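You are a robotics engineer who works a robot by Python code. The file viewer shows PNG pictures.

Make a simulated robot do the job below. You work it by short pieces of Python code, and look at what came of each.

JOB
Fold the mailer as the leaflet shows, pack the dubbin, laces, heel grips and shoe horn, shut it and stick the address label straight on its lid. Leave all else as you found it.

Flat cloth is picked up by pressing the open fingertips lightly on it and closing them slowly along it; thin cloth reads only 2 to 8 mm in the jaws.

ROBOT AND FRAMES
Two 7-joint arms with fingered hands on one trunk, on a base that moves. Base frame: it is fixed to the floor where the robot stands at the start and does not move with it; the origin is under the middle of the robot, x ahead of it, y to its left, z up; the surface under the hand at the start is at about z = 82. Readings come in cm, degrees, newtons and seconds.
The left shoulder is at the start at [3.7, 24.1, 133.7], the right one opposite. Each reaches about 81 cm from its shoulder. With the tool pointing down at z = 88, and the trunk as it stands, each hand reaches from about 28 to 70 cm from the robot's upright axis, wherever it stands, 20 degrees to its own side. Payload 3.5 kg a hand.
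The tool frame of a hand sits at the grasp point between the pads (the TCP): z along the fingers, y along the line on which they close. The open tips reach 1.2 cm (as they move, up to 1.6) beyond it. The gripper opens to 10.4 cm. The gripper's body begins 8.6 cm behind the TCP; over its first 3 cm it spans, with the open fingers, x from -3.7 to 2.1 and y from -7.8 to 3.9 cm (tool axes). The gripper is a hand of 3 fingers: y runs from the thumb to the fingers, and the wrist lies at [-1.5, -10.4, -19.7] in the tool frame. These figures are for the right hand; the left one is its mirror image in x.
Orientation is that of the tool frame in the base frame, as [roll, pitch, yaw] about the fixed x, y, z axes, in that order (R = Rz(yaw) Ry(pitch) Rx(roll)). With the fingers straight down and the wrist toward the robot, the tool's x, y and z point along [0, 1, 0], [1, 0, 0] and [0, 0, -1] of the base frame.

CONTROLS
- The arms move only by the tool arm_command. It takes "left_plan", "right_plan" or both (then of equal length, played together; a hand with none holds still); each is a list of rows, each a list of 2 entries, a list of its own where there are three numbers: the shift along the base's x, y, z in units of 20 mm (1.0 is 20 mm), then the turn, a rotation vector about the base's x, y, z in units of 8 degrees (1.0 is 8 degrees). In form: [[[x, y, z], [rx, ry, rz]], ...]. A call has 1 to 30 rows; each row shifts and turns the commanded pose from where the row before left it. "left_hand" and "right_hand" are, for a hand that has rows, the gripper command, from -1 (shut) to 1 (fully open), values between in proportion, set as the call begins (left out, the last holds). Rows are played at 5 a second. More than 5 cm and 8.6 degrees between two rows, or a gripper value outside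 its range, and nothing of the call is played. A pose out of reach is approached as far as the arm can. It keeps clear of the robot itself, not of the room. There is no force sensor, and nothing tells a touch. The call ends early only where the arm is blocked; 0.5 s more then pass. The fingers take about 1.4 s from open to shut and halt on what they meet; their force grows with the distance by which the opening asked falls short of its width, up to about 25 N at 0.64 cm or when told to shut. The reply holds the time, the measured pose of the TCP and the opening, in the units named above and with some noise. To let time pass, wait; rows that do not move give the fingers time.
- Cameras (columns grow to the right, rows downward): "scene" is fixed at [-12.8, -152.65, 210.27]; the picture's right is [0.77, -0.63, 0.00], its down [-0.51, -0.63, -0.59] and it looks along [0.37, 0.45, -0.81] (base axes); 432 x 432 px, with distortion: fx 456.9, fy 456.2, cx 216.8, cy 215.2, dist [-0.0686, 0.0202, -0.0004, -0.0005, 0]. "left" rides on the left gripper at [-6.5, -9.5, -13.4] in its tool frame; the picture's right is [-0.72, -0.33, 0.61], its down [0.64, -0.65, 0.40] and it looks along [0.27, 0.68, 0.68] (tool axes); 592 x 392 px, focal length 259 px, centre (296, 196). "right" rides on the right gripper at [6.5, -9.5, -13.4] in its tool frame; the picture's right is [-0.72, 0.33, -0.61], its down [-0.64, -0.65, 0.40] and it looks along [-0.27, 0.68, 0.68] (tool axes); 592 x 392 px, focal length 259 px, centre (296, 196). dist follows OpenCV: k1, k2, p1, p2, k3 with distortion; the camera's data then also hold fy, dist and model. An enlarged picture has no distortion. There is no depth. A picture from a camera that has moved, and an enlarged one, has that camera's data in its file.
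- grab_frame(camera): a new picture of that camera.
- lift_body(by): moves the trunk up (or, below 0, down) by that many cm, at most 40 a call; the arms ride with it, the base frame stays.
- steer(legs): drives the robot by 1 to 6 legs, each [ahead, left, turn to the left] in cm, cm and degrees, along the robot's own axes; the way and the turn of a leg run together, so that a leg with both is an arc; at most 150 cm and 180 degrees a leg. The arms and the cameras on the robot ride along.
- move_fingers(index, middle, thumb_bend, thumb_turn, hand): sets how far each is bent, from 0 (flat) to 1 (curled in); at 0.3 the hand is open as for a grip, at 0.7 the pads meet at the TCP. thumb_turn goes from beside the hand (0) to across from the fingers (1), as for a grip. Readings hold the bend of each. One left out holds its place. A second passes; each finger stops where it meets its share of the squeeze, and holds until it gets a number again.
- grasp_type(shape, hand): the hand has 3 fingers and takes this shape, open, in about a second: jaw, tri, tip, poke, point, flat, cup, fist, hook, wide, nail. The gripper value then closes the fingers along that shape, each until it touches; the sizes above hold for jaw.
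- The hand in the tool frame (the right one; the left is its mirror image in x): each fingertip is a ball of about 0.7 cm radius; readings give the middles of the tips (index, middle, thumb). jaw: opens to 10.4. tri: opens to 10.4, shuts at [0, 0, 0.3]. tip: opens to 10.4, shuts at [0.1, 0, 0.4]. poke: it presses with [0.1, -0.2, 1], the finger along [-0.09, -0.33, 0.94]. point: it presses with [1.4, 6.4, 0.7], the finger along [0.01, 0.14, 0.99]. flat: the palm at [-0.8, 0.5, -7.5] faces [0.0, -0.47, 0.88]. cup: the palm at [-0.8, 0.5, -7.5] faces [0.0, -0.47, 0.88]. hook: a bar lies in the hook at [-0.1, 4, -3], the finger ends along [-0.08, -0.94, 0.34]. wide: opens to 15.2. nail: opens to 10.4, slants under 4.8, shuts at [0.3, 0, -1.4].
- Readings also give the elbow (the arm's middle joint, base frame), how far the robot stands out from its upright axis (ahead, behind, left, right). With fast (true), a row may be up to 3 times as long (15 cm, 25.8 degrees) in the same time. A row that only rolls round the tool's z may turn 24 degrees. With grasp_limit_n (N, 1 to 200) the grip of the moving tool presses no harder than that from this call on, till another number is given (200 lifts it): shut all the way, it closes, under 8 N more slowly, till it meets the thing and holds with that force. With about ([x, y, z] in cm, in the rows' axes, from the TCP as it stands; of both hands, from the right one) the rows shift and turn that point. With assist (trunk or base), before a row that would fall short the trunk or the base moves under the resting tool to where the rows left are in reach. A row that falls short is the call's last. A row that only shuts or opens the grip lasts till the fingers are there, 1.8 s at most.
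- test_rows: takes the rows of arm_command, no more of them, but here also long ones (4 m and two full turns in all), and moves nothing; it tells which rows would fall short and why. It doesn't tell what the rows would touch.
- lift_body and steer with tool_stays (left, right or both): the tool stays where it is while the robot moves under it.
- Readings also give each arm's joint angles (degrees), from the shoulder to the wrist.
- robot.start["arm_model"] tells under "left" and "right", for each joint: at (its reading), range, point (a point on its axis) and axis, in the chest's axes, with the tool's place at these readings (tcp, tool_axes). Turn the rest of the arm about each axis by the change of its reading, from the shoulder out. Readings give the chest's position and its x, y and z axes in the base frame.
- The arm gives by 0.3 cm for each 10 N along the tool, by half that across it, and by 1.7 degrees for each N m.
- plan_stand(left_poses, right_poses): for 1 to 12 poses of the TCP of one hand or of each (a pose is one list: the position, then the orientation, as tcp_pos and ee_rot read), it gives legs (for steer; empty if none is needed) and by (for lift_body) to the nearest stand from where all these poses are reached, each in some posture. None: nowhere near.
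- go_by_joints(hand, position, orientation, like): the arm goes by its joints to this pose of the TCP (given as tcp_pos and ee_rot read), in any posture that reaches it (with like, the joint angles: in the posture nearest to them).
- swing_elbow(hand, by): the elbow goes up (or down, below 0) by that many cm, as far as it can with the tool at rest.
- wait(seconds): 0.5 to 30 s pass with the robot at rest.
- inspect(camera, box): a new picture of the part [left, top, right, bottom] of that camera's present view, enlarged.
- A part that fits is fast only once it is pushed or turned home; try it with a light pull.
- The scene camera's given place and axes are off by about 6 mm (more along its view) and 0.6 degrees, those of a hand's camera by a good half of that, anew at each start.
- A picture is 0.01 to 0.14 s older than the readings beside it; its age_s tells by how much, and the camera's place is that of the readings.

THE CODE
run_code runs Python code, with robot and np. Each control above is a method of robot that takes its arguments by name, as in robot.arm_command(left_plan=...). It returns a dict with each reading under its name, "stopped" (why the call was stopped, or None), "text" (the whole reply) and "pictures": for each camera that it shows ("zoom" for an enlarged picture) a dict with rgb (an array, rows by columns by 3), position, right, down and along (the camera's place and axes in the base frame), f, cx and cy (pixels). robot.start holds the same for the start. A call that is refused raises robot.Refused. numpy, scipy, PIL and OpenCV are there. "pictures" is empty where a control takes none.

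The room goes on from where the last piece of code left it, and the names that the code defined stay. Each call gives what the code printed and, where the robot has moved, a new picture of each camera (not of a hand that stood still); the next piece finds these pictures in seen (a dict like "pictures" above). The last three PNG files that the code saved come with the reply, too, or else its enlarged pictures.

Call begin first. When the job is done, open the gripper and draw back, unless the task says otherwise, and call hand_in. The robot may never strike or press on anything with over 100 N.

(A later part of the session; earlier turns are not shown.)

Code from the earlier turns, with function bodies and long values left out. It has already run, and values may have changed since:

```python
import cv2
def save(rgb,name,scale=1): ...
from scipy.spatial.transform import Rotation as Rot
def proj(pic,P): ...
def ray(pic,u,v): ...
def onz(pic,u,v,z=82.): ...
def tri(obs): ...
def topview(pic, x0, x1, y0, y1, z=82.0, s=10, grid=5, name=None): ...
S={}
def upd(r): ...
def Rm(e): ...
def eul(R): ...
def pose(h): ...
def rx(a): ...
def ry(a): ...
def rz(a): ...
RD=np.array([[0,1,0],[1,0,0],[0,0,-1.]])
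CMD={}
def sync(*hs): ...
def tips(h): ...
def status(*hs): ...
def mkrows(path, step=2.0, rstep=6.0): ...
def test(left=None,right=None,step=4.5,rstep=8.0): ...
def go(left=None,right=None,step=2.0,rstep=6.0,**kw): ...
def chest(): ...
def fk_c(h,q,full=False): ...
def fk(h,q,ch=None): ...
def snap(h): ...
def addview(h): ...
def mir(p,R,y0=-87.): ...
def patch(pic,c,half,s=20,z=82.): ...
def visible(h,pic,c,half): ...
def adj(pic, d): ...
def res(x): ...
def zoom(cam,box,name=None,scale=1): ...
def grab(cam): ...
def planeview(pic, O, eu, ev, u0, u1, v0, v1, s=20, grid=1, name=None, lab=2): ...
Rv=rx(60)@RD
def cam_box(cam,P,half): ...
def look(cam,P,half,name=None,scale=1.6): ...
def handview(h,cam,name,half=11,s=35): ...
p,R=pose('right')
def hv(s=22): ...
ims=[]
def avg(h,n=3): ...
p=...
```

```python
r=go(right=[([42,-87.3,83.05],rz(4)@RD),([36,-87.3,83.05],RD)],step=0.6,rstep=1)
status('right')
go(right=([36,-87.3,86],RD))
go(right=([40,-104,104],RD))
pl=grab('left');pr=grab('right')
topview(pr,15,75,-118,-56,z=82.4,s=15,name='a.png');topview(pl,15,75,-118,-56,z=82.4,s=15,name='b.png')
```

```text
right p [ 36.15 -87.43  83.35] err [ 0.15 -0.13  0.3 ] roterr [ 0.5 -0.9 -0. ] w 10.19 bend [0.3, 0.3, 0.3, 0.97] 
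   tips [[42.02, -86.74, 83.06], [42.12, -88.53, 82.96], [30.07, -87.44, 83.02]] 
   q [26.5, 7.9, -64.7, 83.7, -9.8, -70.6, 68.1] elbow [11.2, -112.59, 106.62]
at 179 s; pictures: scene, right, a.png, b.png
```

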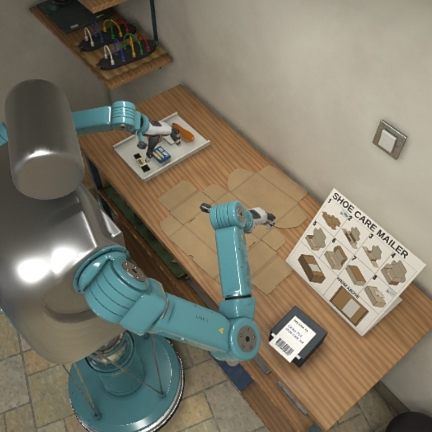

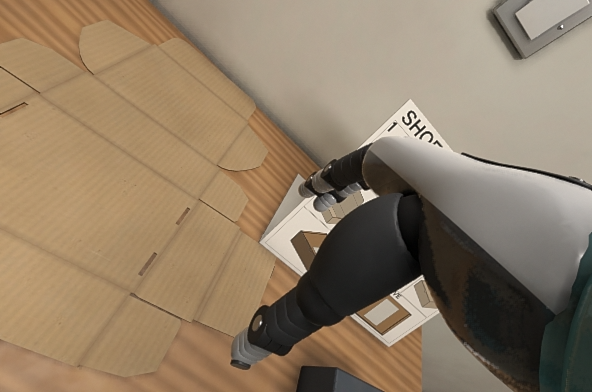

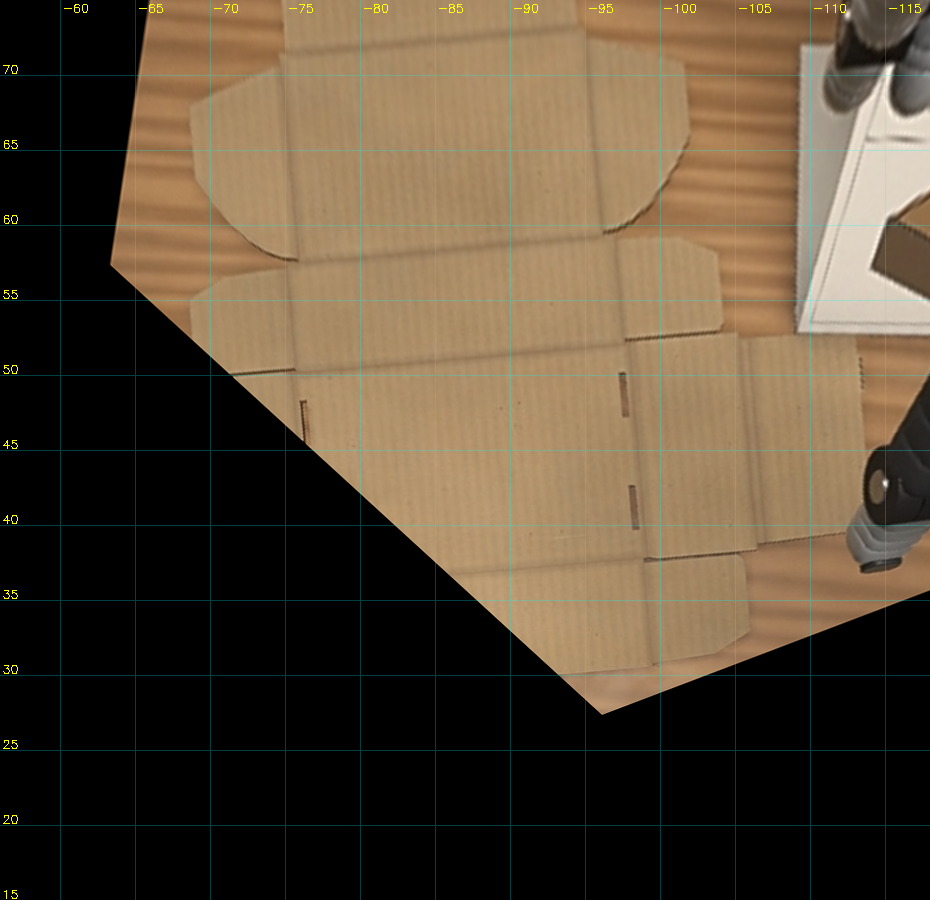

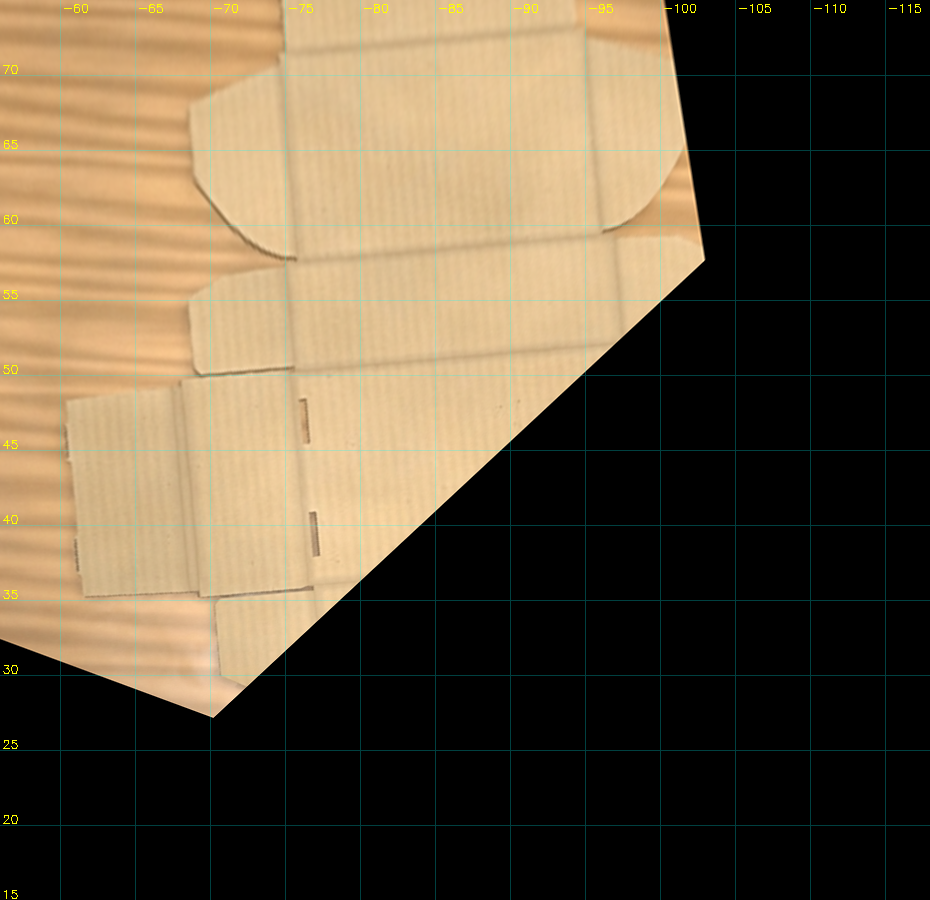

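```python
BL={'c':np.array([44.05,-87.3,82.4]),'th':5.1}
def bl(a,d,z=0.): return BL['c']+rz(BL['th'])@np.array([d,a,z])
def RB(yaw=0,pitch=0,roll=0): return rz(BL['th']+yaw)@ry(pitch)@rx(roll)@RD
def tobl(P):
    q=(np.array(P)-BL['c'])@rz(BL['th']); return np.stack([q[...,1],q[...,0],q[...,2]],-1)
def grip(h,g,**kw): return upd(robot.arm_command(**{h+'_plan':[[[0,0,0],[0,0,0]]],h+'_hand':g},**kw))
def shape(h,s): return upd(robot.grasp_type(shape=s,hand=h))
def fing(h,**kw): return upd(robot.move_fingers(hand=h,**kw))
shape('right','nail');grip('right',-0.2);robot.wait(seconds=1)
upd(robot.wait(seconds=.5));print(S['right_fingertips'],S['right_bend'])
fing('right',index=0.05,middle=0.05);upd(robot.wait(seconds=1.5));print(S['right_fingertips'],S['right_bend'])
print(test(left=(bl(6,1,6),RB(-90)),right=(bl(-7,-13,4),RB())))
r=go(right=(bl(-7,-13,6),RB()))
r=go(left=(bl(6,1,12),RB(-90)))
r=go(left=(bl(6,1,3),RB(-90)))
status()
```

```text
[[0.08, 2.8, -1.44], [-0.91, -0.46, -4.73], [0.07, -2.89, -1.46]] [0.64, 0.93, 0.41, 1.0]
[[1.01, 7.98, -1.2], [-1.13, 6.58, -0.58], [0.07, -2.89, -1.46]] [0.17, 0.27, 0.41, 1.0]
every row is in reach
left fingertips at the last pose, as now bent (base frame): [[44.4, -87.0, 88.0], [46.1, -87.0, 87.9], [44.0, -75.3, 88.0]]
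right fingertips at the last pose, as now bent (base frame): [[39.6, -93.8, 87.6], [38.4, -96.0, 87.0], [28.9, -95.6, 87.9]]
left p [ 44.48 -81.21  85.33] err [-0.03  0.02 -0.07] roterr [-0.13  0.39 -0.2 ] w 10.36 bend [0.3, 0.3, 0.3, 0.97] 
   tips [[44.41, -87.07, 84.99], [46.09, -86.99, 84.94], [44.01, -75.27, 85.14]] 
   q [49.1, 9.1, -53.3, 43.6, 78.9, -59.8, -73.2] elbow [20.55, -60.44, 114.37]
right p [ 31.73 -95.4   88.56] err [0.01 0.03 0.16] roterr [ 0.01 -0.1  -0.  ] w 10.63 bend [0.04, 0.05, 0.41, 1.0] 
   tips [[40.69, -93.49, 90.46], [41.82, -95.61, 89.87], [28.84, -95.59, 90.01]] 
   q [20.0, 26.1, -59.7, 111.9, -3.3, -77.3, 59.5] elbow [7.51, -122.4, 107.11]
at 193 s; pictures: scene, right, left
```

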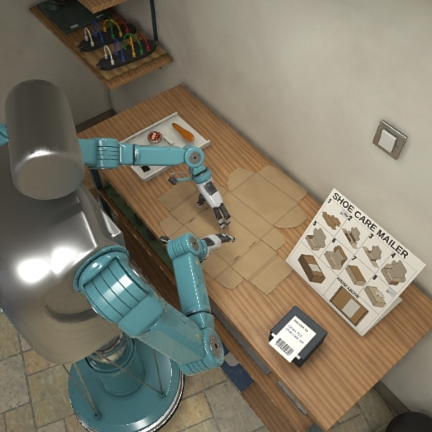

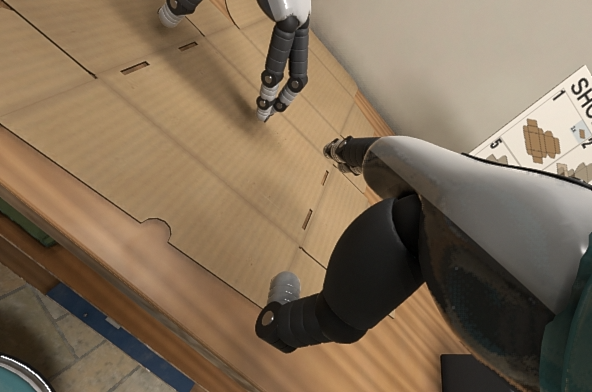

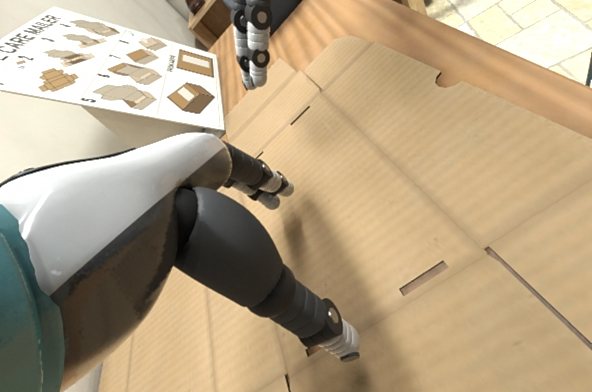

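```python
fing('right',index=0.0,middle=0.0);upd(robot.wait(seconds=1));print(S['right_fingertips'])
go(left=(bl(6,1,0.65),None),step=0.8)
go(right=(bl(-7,-12.9,0.5),None),step=1.5)
for z in (0.0,-0.3,-0.5,-0.7,-0.85,-1.0):
    go(right=(bl(-7,-12.9,z),None))
    p,T,E=avg('right',2); print(z,p-CMD['right'][0],E,T[2],tobl(tips('right')).ravel())
look('left',tips('right')[2],2.5,'a.png');look('right',tips('right')[2],2.5,'b.png')
```

```text
[[1.1, 9.59, -2.52], [-1.12, 10.62, -1.96], [0.07, -2.89, -1.46]]
0.0 [0.02 0.   0.07] [ 0.01 -0.1  -0.  ] [ 0.07 -2.89 -1.46] [ -5.77  -3.3    2.6   -8.11  -2.27   2.05  -6.92 -15.78   1.52]
-0.3 [0.07 0.05 0.03] [ 0.01 -0.1  -0.  ] [ 0.07 -2.89 -1.46] [ -5.74  -3.23   2.26  -8.08  -2.2    1.71  -6.89 -15.71   1.18]
-0.5 [-0.09  0.01 -0.  ] [ 0.01 -0.1  -0.  ] [ 0.07 -2.89 -1.46] [ -5.76  -3.41   2.03  -8.1   -2.38   1.48  -6.91 -15.88   0.95]
-0.7 [ 0.03 -0.04  0.08] [ 0.01 -0.1  -0.  ] [ 0.07 -2.89 -1.46] [ -5.82  -3.28   1.91  -8.16  -2.25   1.36  -6.97 -15.76   0.83]
-0.85 [-0.08  0.06  0.01] [ 0.01 -0.1  -0.  ] [ 0.07 -2.89 -1.46] [ -5.7   -3.39   1.7   -8.04  -2.36   1.15  -6.85 -15.87   0.62]
-1.0 [ 0.02 -0.04 -0.05] [ 0.01 -0.1  -0.  ] [ 0.07 -2.89 -1.46] [ -5.82  -3.29   1.48  -8.16  -2.26   0.93  -6.97 -15.77   0.4 ]
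at 207 s; pictures: scene, right, left, a.png, b.png
```

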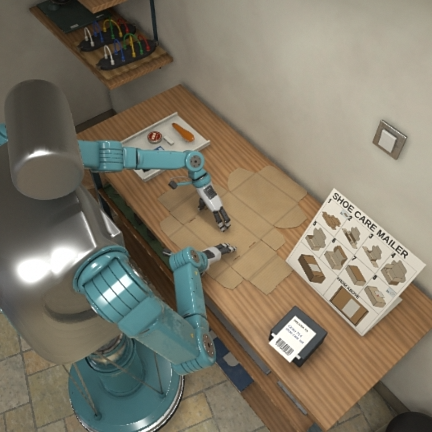

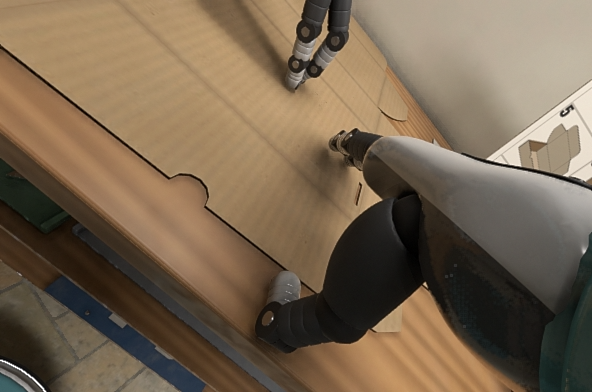

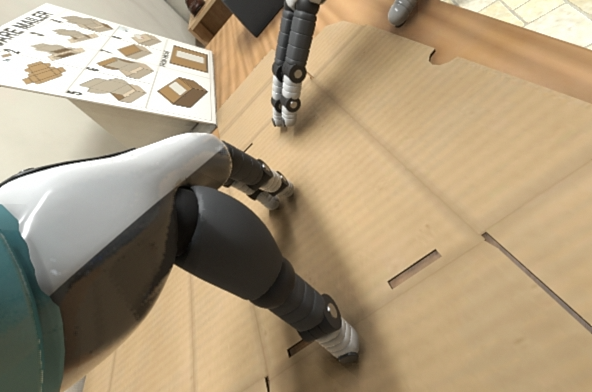

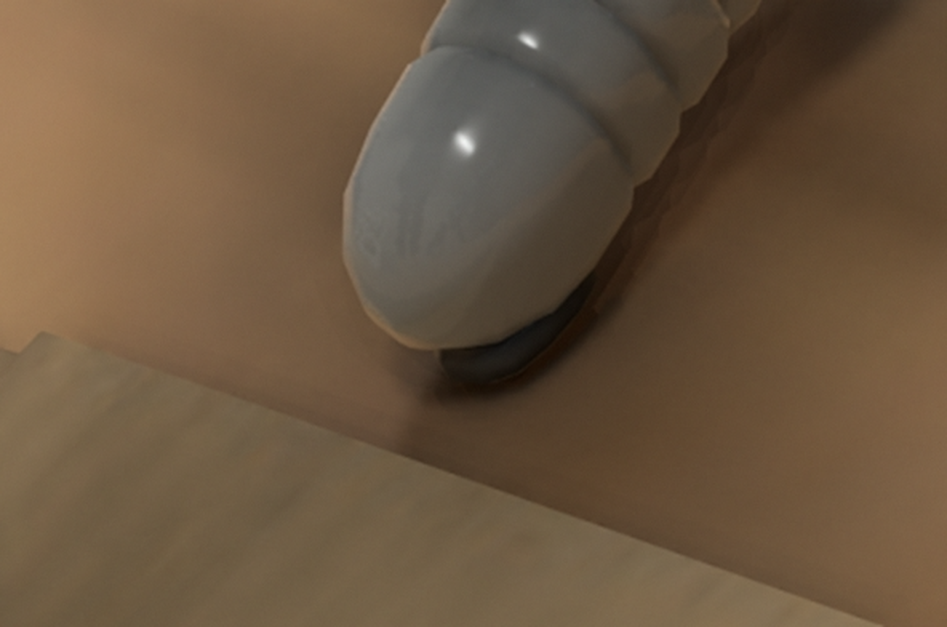

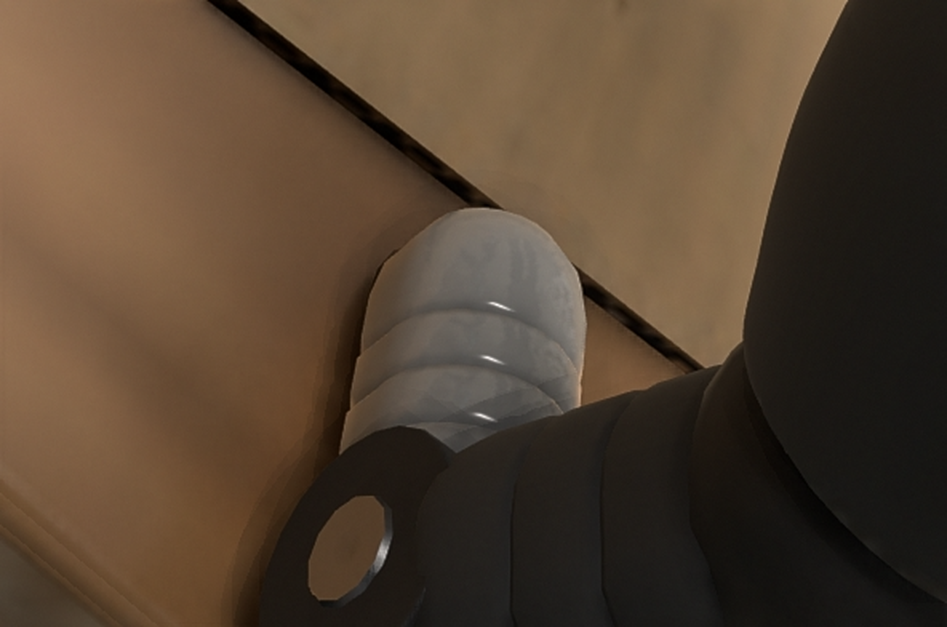

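```python
for z in (-1.1,-1.2,-1.3):
    go(right=(bl(-7,-12.9,z),None))
    p,T,E=avg('right',2); print(z,p-CMD['right'][0],E,T[2],tobl(tips('right')).ravel(),S['right_joint angles'])
    if abs(E[1])>0.35: break
look('left',tips('right')[2],2.5,'a.png');
```

```text
-1.1 [0.01 0.   0.02] [ 0.01 -0.1  -0.  ] [ 0.07 -2.89 -1.46] [ -5.77  -3.31   1.45  -8.11  -2.28   0.9   -6.92 -15.79   0.37] [17.6, 23.3, -61.8, 97.2, -8.5, -64.3, 63.2]
-1.2 [ 0.03 -0.03  0.1 ] [ 0.01 -0.1  -0.1 ] [ 0.07 -2.89 -1.46] [ -5.83  -3.29   1.43  -8.17  -2.26   0.88  -6.96 -15.77   0.35] [17.7, 23.3, -61.8, 97.2, -8.4, -64.2, 63.2]
-1.3 [ 0.04 -0.03  0.19] [-0.  0. -0.] [ 0.07 -2.89 -1.46] [ -5.81  -3.28   1.4   -8.15  -2.25   0.85  -6.96 -15.76   0.35] [17.7, 23.3, -61.7, 97.1, -8.3, -64.2, 63.1]
at 211 s; pictures: scene, a.png
```

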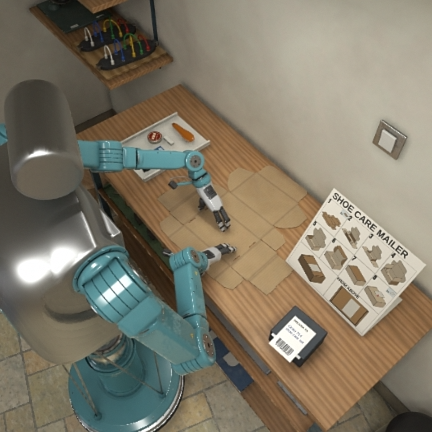

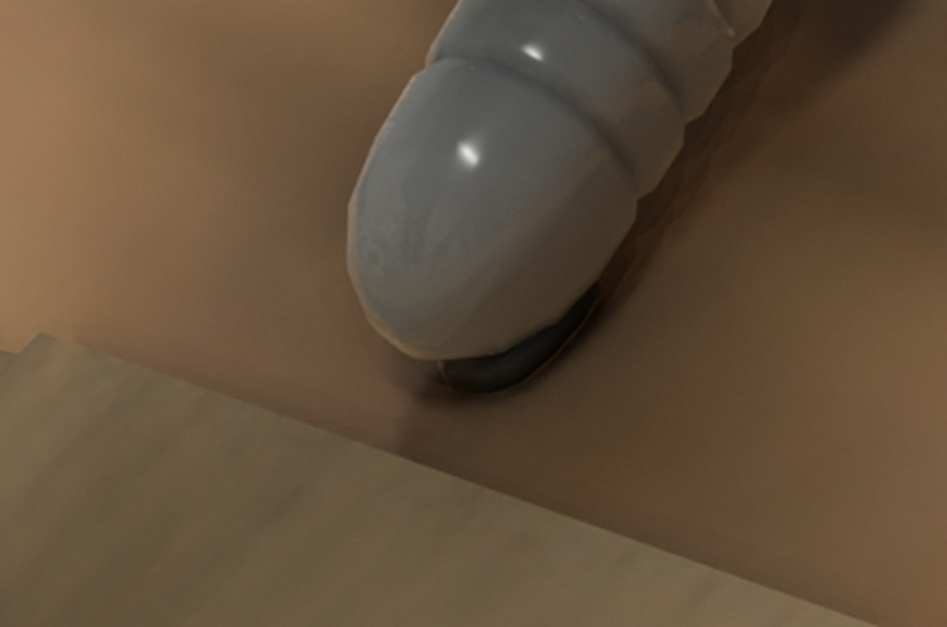

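```python
ims=[]
for d in (-12.4,-12.1,-11.8,-11.5):
    go(right=(bl(-7,d,-1.22),None),step=0.3)
    p,T,E=avg('right',1); print(d,p-CMD['right'][0],E,T[2],tobl(tips('right'))[2])
    ims.append(look('left',bl(-7,-14.4,0),2.5)['rgb'])
save(np.vstack([np.hstack(ims[:2]),np.hstack(ims[2:])]),'a.png')
```

```text
-12.4 [-0.11 -0.04  0.01] [ 0.01 -0.1  -0.  ] [ 0.07 -2.89 -1.46] [ -6.96 -15.41   0.24]
-12.1 [-0.11 -0.04  0.14] [-0.  0. -0.] [ 0.07 -2.89 -1.46] [ -6.96 -15.1    0.38]
-11.8 [-0.34 -0.09  0.11] [-0.01  0.1  -0.  ] [ 0.12 -3.05 -1.49] [ -6.94 -15.19   0.39]
-11.5 [-0.33  0.05  0.12] [-0.02  0.2   0.1 ] [-0.03 -3.   -1.54] [ -6.95 -14.82   0.45]
at 216 s; pictures: scene, right, a.png
```

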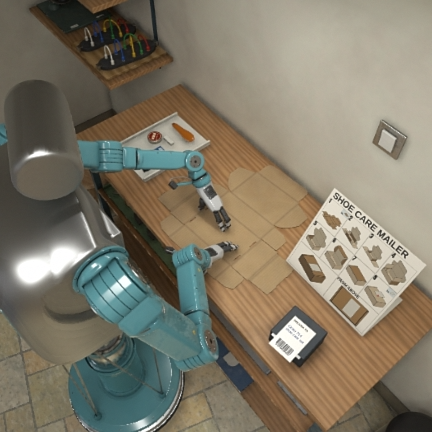

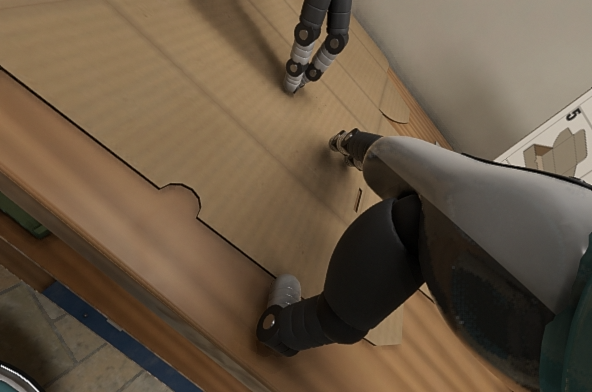

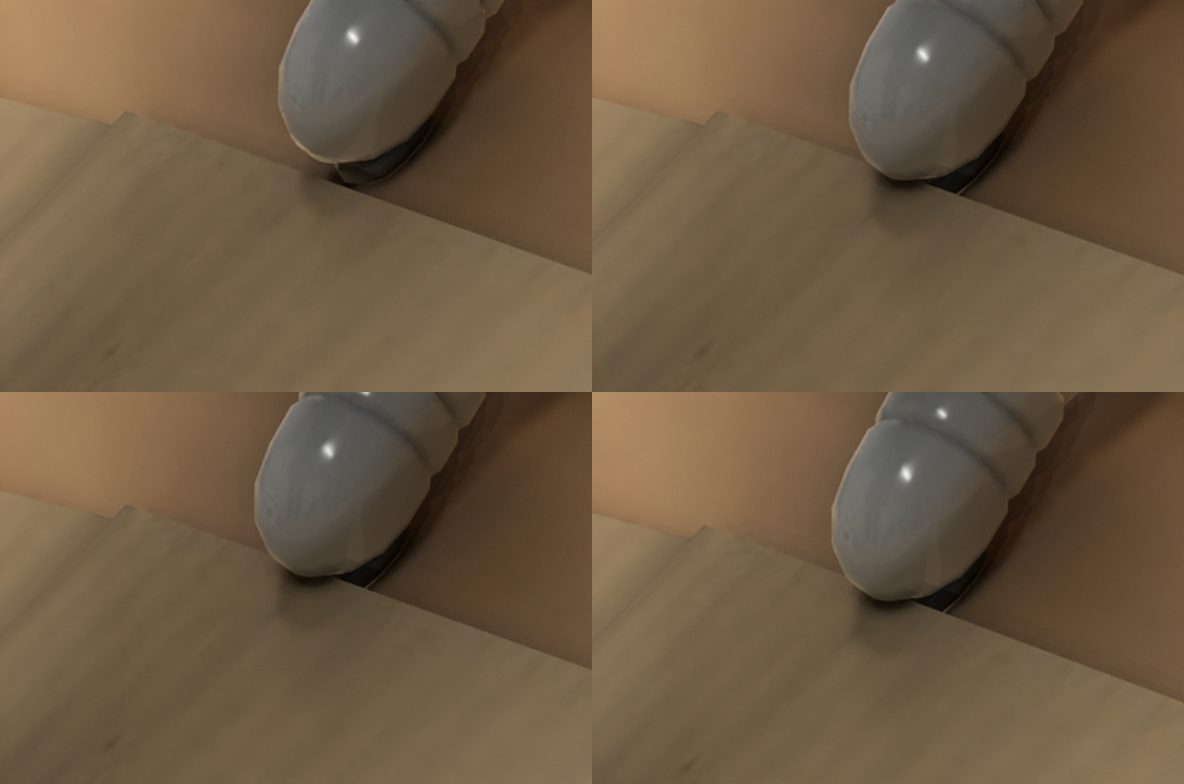

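```python
def tcp_for(tip_world,R,tip_tool): return np.array(tip_world)-R@np.array(tip_tool)
TH=np.array([0.07,-2.89,-1.46])
def arc_front(ang,rad,a=-7,dc=-6.9):
    # nail point on arc; tip centre is 0.5 behind and 0.4 above it
    return bl(a,dc-rad*np.cos(np.radians(ang))-0.5,-0.08+rad*np.sin(np.radians(ang))+0.4)
R=RB()
go(right=[(tcp_for(arc_front(a,7.15),R,TH),R) for a in (2,5,8,12,16)],step=0.4)
status('right')
look('left',bl(-7,-13.4,1),4,'a.png');look('right',tips('right')[2],4,'b.png');
```

```text
right p [ 33.3  -95.41  83.13] err [-0.04 -0.06 -0.1 ] roterr [ 0.12 -0.19 -0.1 ] w 11.09 bend [0.0, 0.0, 0.41, 1.0] 
   tips [[42.74, -93.36, 85.68], [43.97, -95.6, 85.13], [30.41, -95.51, 84.6]] 
   q [20.4, 23.5, -61.5, 98.7, -5.4, -66.7, 61.7] elbow [7.63, -120.55, 106.86]
at 218 s; pictures: scene, right, a.png, b.png
```

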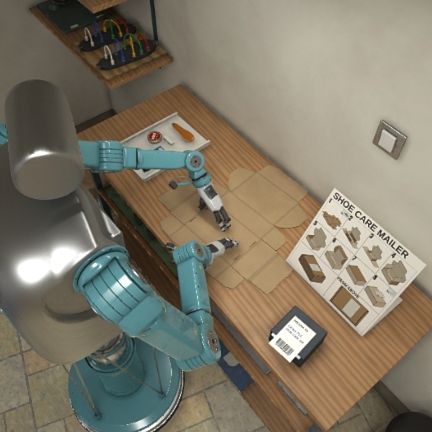

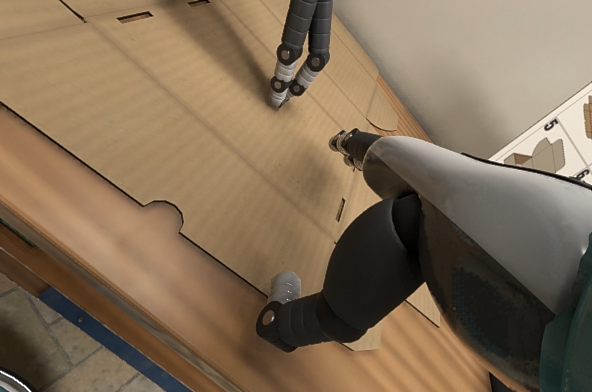

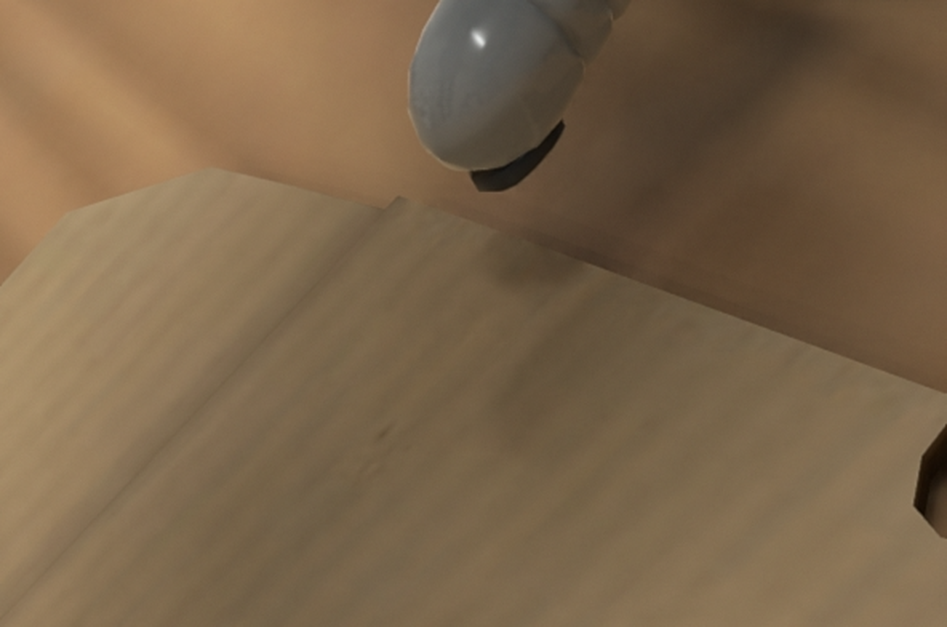

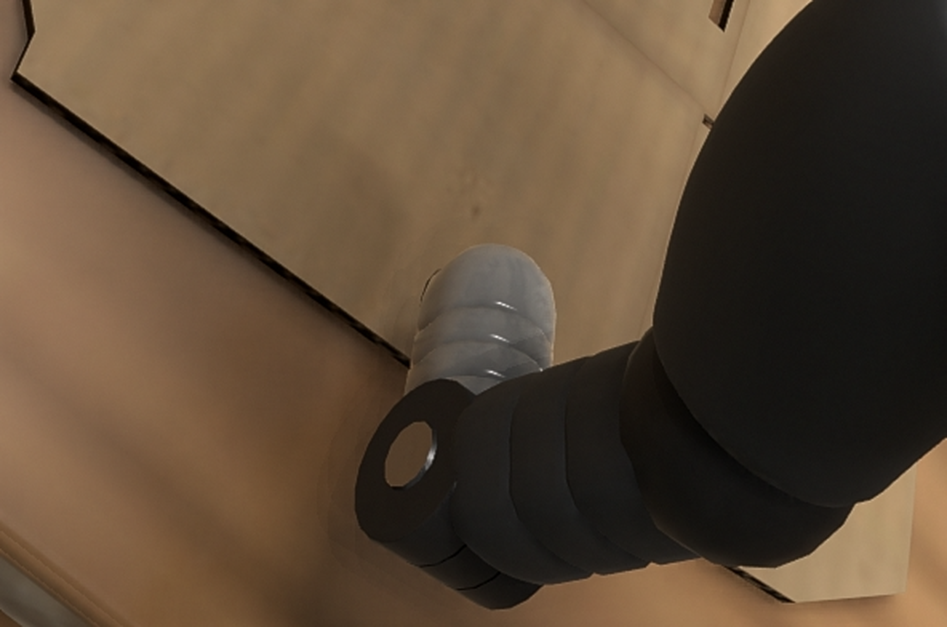

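```python
# panels in flat coords (a left, d forward); hinge=(point, direction) such that + angle folds upward/inward
def PN():
    P={}
    P['floor']=(None,None,[(11.3,7.1),(-11.3,7.1),(-11.3,-7.1),(11.3,-7.1)])
    P['front']=('floor',('d',-7.1,-1),[(11,-7.1),(11,-14.4),(1.1,-14.4),(0.8,-13.6),(0,-13.3),(-0.8,-13.6),(-1.1,-14.4),(-11,-14.4),(-11,-7.1)])
    P['back']=('floor',('d',7.1,1),[(11,7.1),(11,14.35),(-11,14.35),(-11,7.1)])
    P['lid']=('back',('d',14.35,1),[(10.2,14.35),(10.2,28.3),(-10.2,28.3),(-10.2,14.35)])
    P['tuck']=('lid',('d',28.3,1),[(9.8,28.3),(9.7,33.2),(9.2,34.5),(7.9,35.1),(-7.9,35.1),(-9.2,34.5),(-9.7,33.2),(-9.8,28.3)])
    for n,s in(('L',1),('R',-1)):
        f=lambda pts:[(s*a,d) for a,d in pts]
        P['fe'+n]=('front',('a',s*11,s),f([(11,-7.45),(17.3,-7.45),(17.7,-7.9),(17.7,-12.65),(15.2,-13.9),(11,-14.2)]))
        P['be'+n]=('back',('a',s*11,s),f([(11,7.45),(17.3,7.45),(17.7,7.9),(17.7,12.65),(15.2,13.9),(11,14.2)]))
        P['so'+n]=('floor',('a',s*11.3,s),f([(11.3,7.1),(11.9,7.28),(18.65,7.28),(18.65,-7.28),(11.9,-7.28),(11.3,-7.1)]))
        P['st'+n]=('so'+n,('a',s*18.65,s),f([(18.65,6.9),(19.25,6.9),(19.25,-6.9),(18.65,-6.9)]))
        P['si'+n]=('st'+n,('a',s*19.25,s),f([(19.25,6.9),(26.35,6.6),(26.35,5.1),(26.65,4.9),(26.65,2.55),(26.35,2.35),(26.35,-2.35),(26.65,-2.55),(26.65,-4.9),(26.35,-5.1),(26.35,-6.6),(19.25,-6.9)]))
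        P['w'+n]=('lid',('a',s*10.2,s),f([(10.2,14.7),(11.5,14.95),(13,15.9),(15,18.1),(16.6,20.6),(16.6,25.4),(10.2,27.6)]))
        for k,sd in(('b',1),('f',-1)): P['slot'+n+k]=('floor',None,f([(10.45,sd*2.3),(10.9,sd*2.3),(10.9,sd*5.25),(10.45,sd*5.25)]))
    return P
PAN=PN(); ANG={k:0. for k in PAN}
def pT(n,ang=None):
    ang=ang or ANG; par,hg,_=PAN[n]
    if par is None: return np.eye(3),np.zeros(3)
    R,t=pT(par,ang)
    if hg is None: return R,t
    k,c,s=hg   # local xyz=(d,a,z)
    if k=='d': p=np.array([c,0,-0.07]);Rh=ry(-s*ang[n])
    else: p=np.array([0,c,-0.07]);Rh=rx(s*ang[n])
    return R@Rh,t+R@(p-Rh@p)
def pw(n,a,d,z=0.,ang=None,B=None):
    B=B or BL; R,t=pT(n,ang); return B['c']+rz(B['th'])@(R@np.array([d,a,z])+t)
def overlay(pic,name=None,scale=1.6,ang=None,B=None,only=None,col=(0,255,0),alpha=.6):
    im=cv2.resize(pic['rgb'],None,fx=scale,fy=scale,interpolation=cv2.INTER_CUBIC);ov=im.copy()
    for n,(par,hg,poly) in PAN.items():
        if only and n not in only: continue
        W=np.array([pw(n,a,d,0,ang,B) for a,d in poly])
        for i in range(len(W)):
            seg=np.linspace(W[i],W[(i+1)%len(W)],8);uv=proj(pic,seg)*scale-0.5
            for j in range(7):
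                if np.abs(uv[j:j+2]).max()<8000: cv2.line(ov,tuple((uv[j]*8).astype(int).tolist()),tuple((uv[j+1]*8).astype(int).tolist()),col,1,cv2.LINE_AA,3)
    im=cv2.addWeighted(ov,alpha,im,1-alpha,0)
    if name: save(im,name)
    return im
overlay(grab('left'),'a.png',2);overlay(grab('right'),'b.png',2);
```

```text
at 218 s; pictures: a.png, b.png
```

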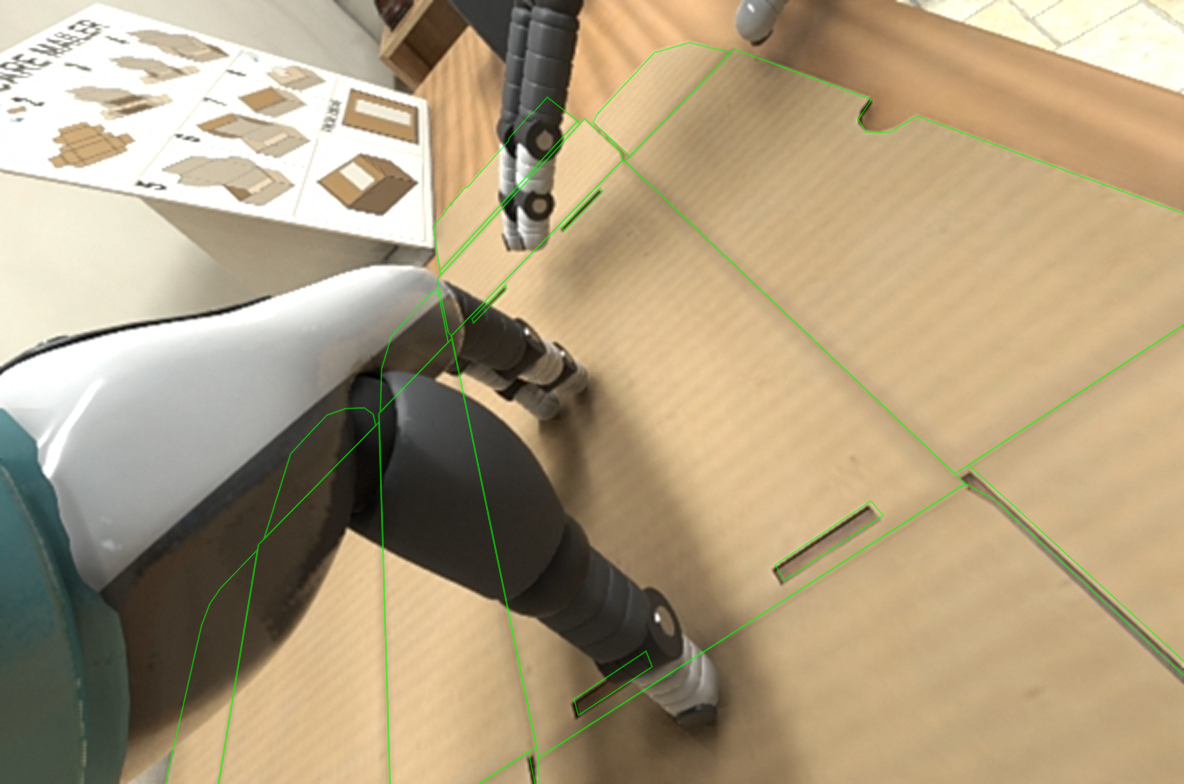

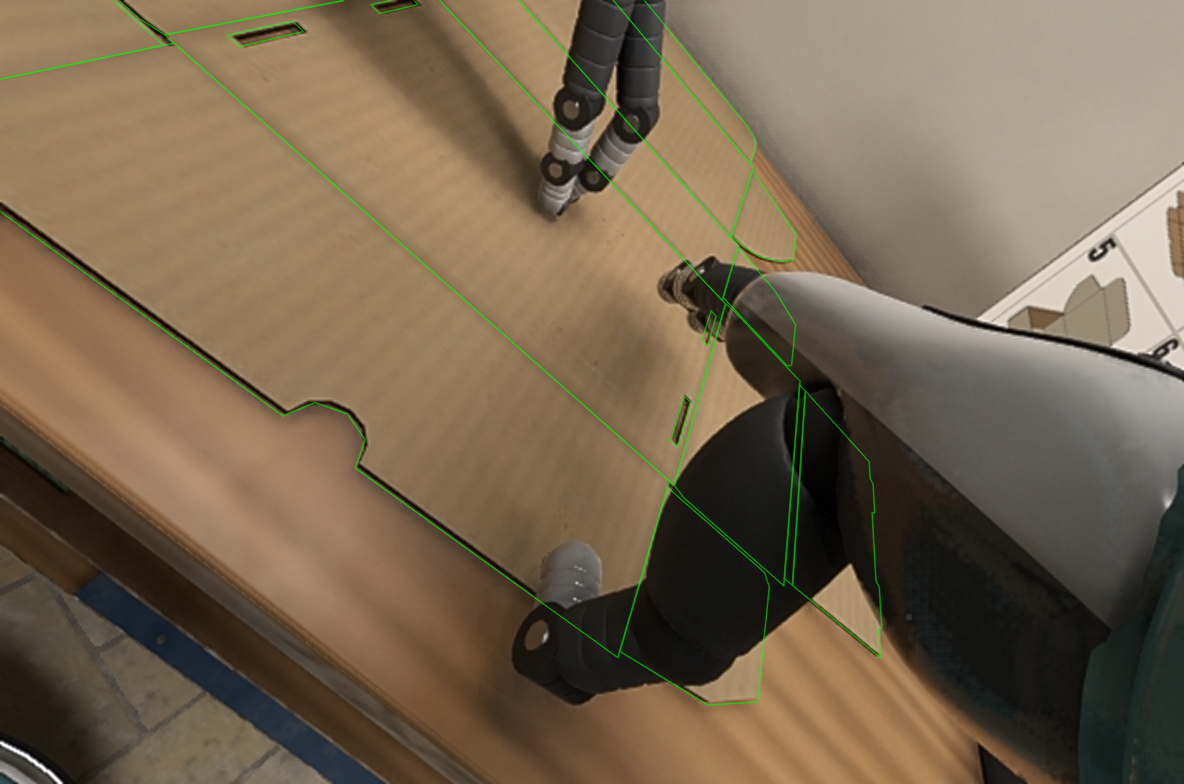

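```python
go(right=(bl(-7,-13.2,3),None))
fing('right',index=0.93,middle=0.93);upd(robot.wait(seconds=1));print(S['right_fingertips'])
TH=np.array(S['right_fingertips'][2])
R=RB(0,15)
def tipto(h,P,R,T,**kw): return go(**{h:(tcp_for(P,R,T),R)},**kw)
r=tipto('right',bl(-7,-15.7,2),R,TH)
for z in (0.7,0.55,0.4,0.25,0.1):
    tipto('right',bl(-7,-15.7,z),R,TH,step=0.7)
    p,T,E=avg('right',2); e=p-CMD['right'][0]; print(z,e,E,T[2],tobl(tips('right'))[2])
    if e[2]>0.2: break
ims=[]
for d in (-15.3,-15.05,-14.8,-14.55):
    tipto('right',bl(-7,d,z),R,TH,step=0.3)
    p,T,E=avg('right',1); print(d,p-CMD['right'][0],E,T[2],tobl(tips('right'))[2])
    ims.append(look('left',bl(-7,-14.4,0),2.5)['rgb'])
save(np.vstack([np.hstack(ims[:2]),np.hstack(ims[2:])]),'a.png')
look('right',tips('right')[2],2.5,'b.png');
```

```text
[[0.57, 0.31, -0.57], [-0.98, -0.06, -0.21], [0.12, -2.83, -1.44]]
0.7 [ 0.02  0.05 -0.02] [ 0.12 -0.19 -0.1 ] [ 0.15 -2.87 -1.51] [ -6.92 -15.71   0.75]
0.55 [-0.2   0.13  0.06] [ 0.04 -0.4  -0.1 ] [ 0.15 -2.87 -1.51] [ -6.82 -15.93   0.67]
0.4 [0.14 0.   0.13] [-0.02 -0.35 -0.1 ] [ 0.15 -2.87 -1.51] [ -6.95 -15.53   0.66]
0.25 [-0.   -0.02  0.2 ] [ 0.06 -0.65 -0.05] [ 0.15 -2.87 -1.51] [ -6.98 -15.72   0.5 ]
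0.1 [0.15 0.07 0.36] [ 0.01 -0.7  -0.05] [ 0.15 -2.87 -1.51] [ -6.97 -15.56   0.52]
-15.3 [ 0.05 -0.06  0.33] [ 0.08 -0.9  -0.3 ] [ 0.15 -2.87 -1.51] [ -7.02 -15.3    0.47]
-15.05 [ 0.01 -0.2   0.36] [-0.15 -0.62 -0.3 ] [ 0.15 -2.87 -1.51] [ -7.15 -15.1    0.52]
-14.8 [ 0.09 -0.01  0.5 ] [-0.05 -0.61 -0.2 ] [ 0.24 -2.94 -1.53] [ -6.89 -14.82   0.69]
-14.55 [-0.14  0.06  0.24] [ 0.05 -0.6  -0.1 ] [ 0.09 -2.88 -1.5 ] [ -6.96 -14.74   0.39]
at 235 s; pictures: scene, right, a.png, b.png
```

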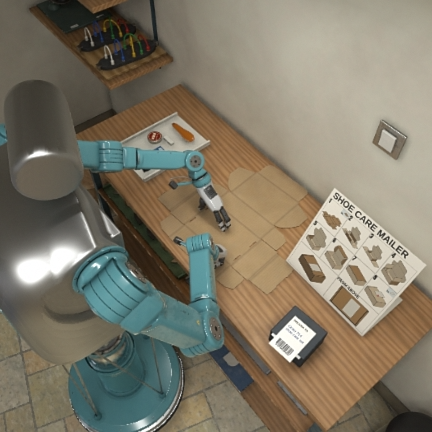

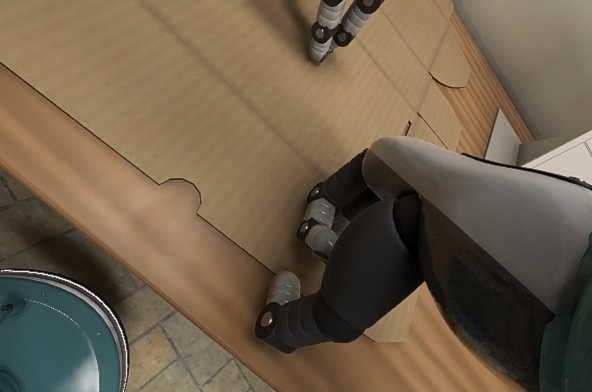

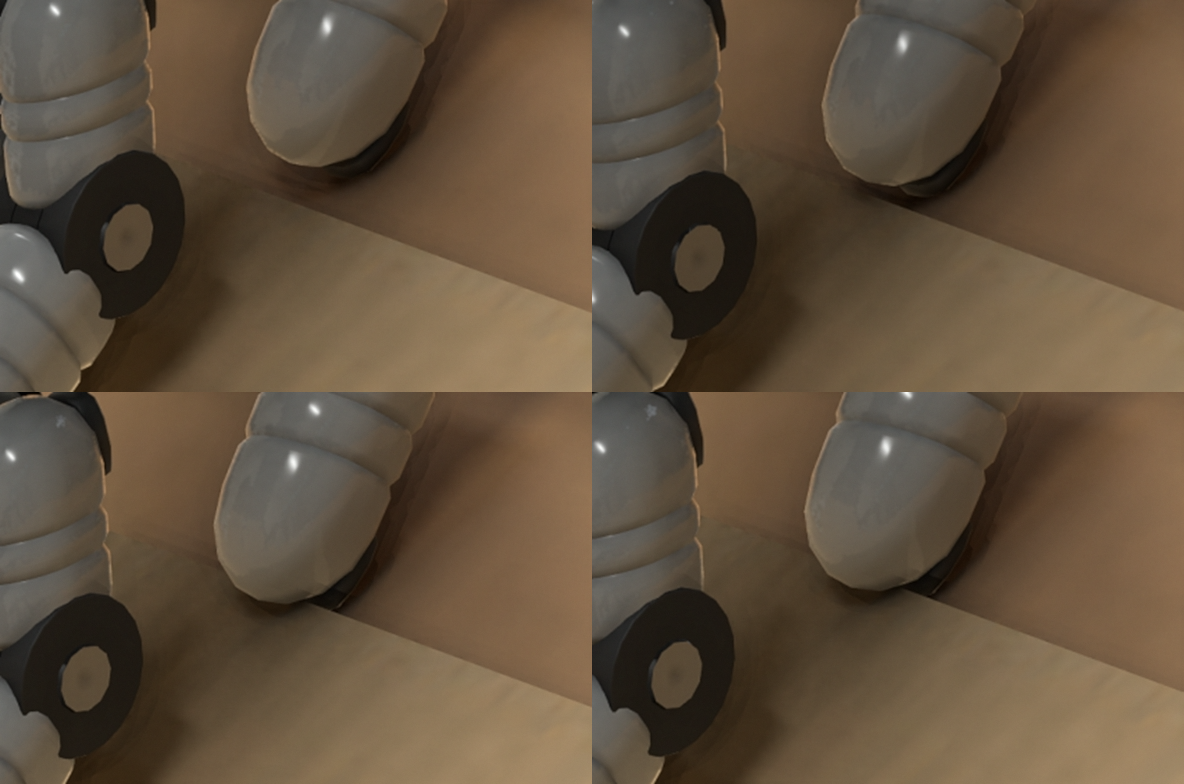

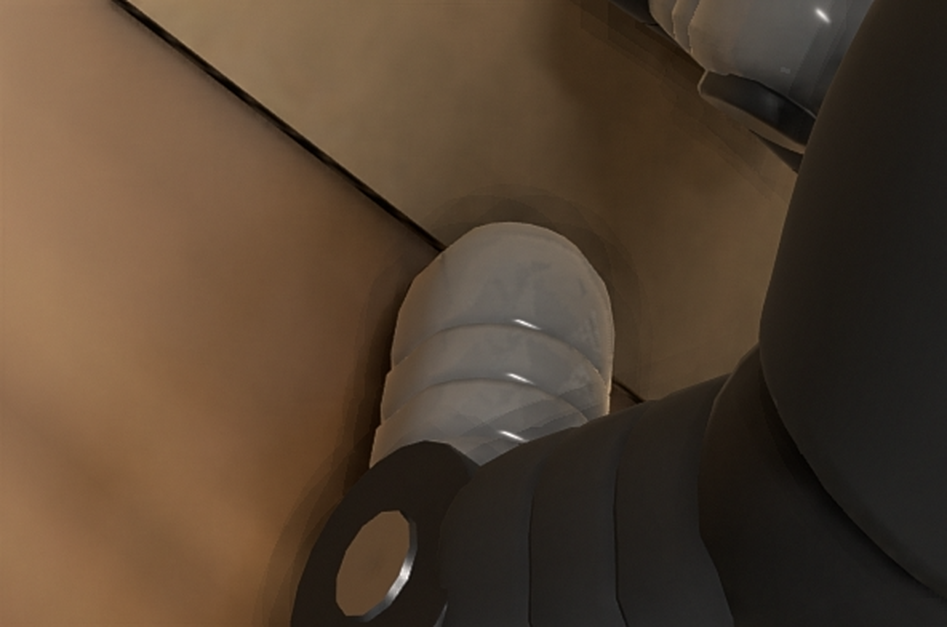

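```python
upd(robot.wait(seconds=.5));print(S['right_fingertips'],S['right_bend'],tobl(tips('right')))
look('left',tips('right')[2]+[2,0,1],6,'a.png');
```

```text
[[0.55, -1.38, -4.43], [-0.63, -1.22, -4.53], [0.09, -2.88, -1.5]] [0.93, 0.93, 0.41, 1.0] [[ -6.5  -12.56   2.85]
 [ -7.68 -12.38   2.91]
 [ -6.96 -14.74   0.39]]
at 236 s; pictures: scene, a.png
```

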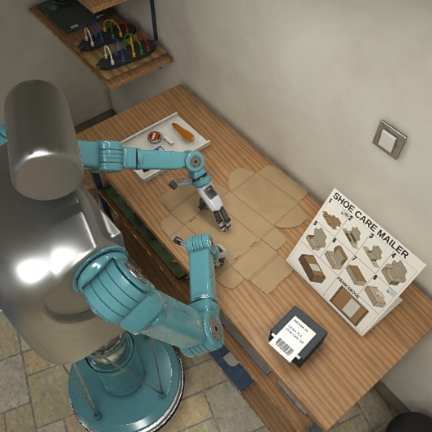

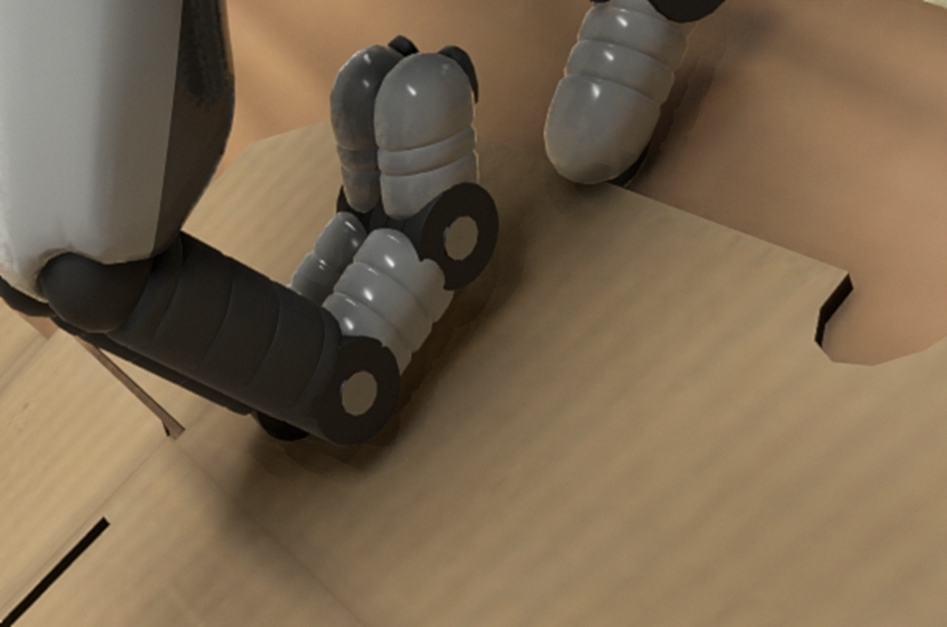

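```python
tipto('right',bl(-7,-15.7,1.5),R,TH)
R=RB(0,7)
tipto('right',bl(-7,-15.7,1.2),R,TH)
for z in (0.55,0.4,0.25,0.1,0.0):
    tipto('right',bl(-7,-15.7,z),R,TH,step=0.7)
    p,T,E=avg('right',2); e=p-CMD['right'][0]; print(z,e,E,T[2],tobl(tips('right'))[2])
    if e[2]>0.25: break
ims=[]
for d,zz in ((-15.1,z),(-14.8,z),(-14.5,z),(-14.5,0.5),(-14.5,0.7),(-14.5,1.0)):
    tipto('right',bl(-7,d,zz),R,TH,step=0.2)
    p,T,E=avg('right',1); print(d,zz,p-CMD['right'][0],E,T[2],tobl(tips('right'))[2])
    ims.append(look('left',bl(-7,-14.4,0),2.5)['rgb'])
save(np.vstack([np.hstack(ims[:2]),np.hstack(ims[2:4]),np.hstack(ims[4:])]),'a.png')
look('right',tips('right')[2],2.5,'b.png');
```

```text
0.55 [-0.   -0.01 -0.12] [ 0.18  0.22 -0.2 ] [ 0.09 -2.88 -1.5 ] [ -7.04 -15.74   0.51]
0.4 [-0.11 -0.08 -0.01] [ 0.18  0.22 -0.2 ] [ 0.09 -2.88 -1.5 ] [ -7.09 -15.85   0.47]
0.25 [-0.06  0.03  0.05] [ 0.09  0.11 -0.1 ] [ 0.08 -2.86 -1.51] [ -7.01 -15.76   0.39]
0.1 [-0.07  0.12  0.18] [ 0.08  0.21 -0.1 ] [ 0.1  -2.85 -1.48] [ -6.9  -15.77   0.34]
0.0 [-0.07  0.12  0.27] [ 0.08  0.21 -0.2 ] [ 0.1  -2.85 -1.48] [ -6.89 -15.77   0.33]
-15.1 0.0 [-0.03  0.05  0.36] [ 0.07  0.31 -0.1 ] [ 0.13 -2.92 -1.47] [ -6.94 -15.2    0.42]
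-14.8 0.0 [-0.15 -0.1   0.21] [ 0.07  0.31 -0.1 ] [ 0.13 -2.92 -1.47] [ -7.07 -15.04   0.27]
-14.5 0.0 [-0.28  0.1   0.39] [0.06 0.41 0.  ] [ 0.07 -3.06 -1.48] [ -6.93 -14.98   0.48]
-14.5 0.5 [-0.19 -0.03 -0.08] [ 0.17  0.32 -0.1 ] [ 0.07 -3.06 -1.48] [ -7.07 -14.91   0.51]
-14.5 0.7 [-0.3   0.08 -0.23] [ 0.07  0.31 -0.1 ] [ 0.11 -3.01 -1.41] [ -6.9  -14.97   0.48]
-14.5 1.0 [-0.04 -0.11 -0.13] [ 0.1   0.01 -0.1 ] [ 0.11 -3.01 -1.41] [ -7.12 -14.74   0.87]
at 252 s; pictures: scene, right, a.png, b.png
```

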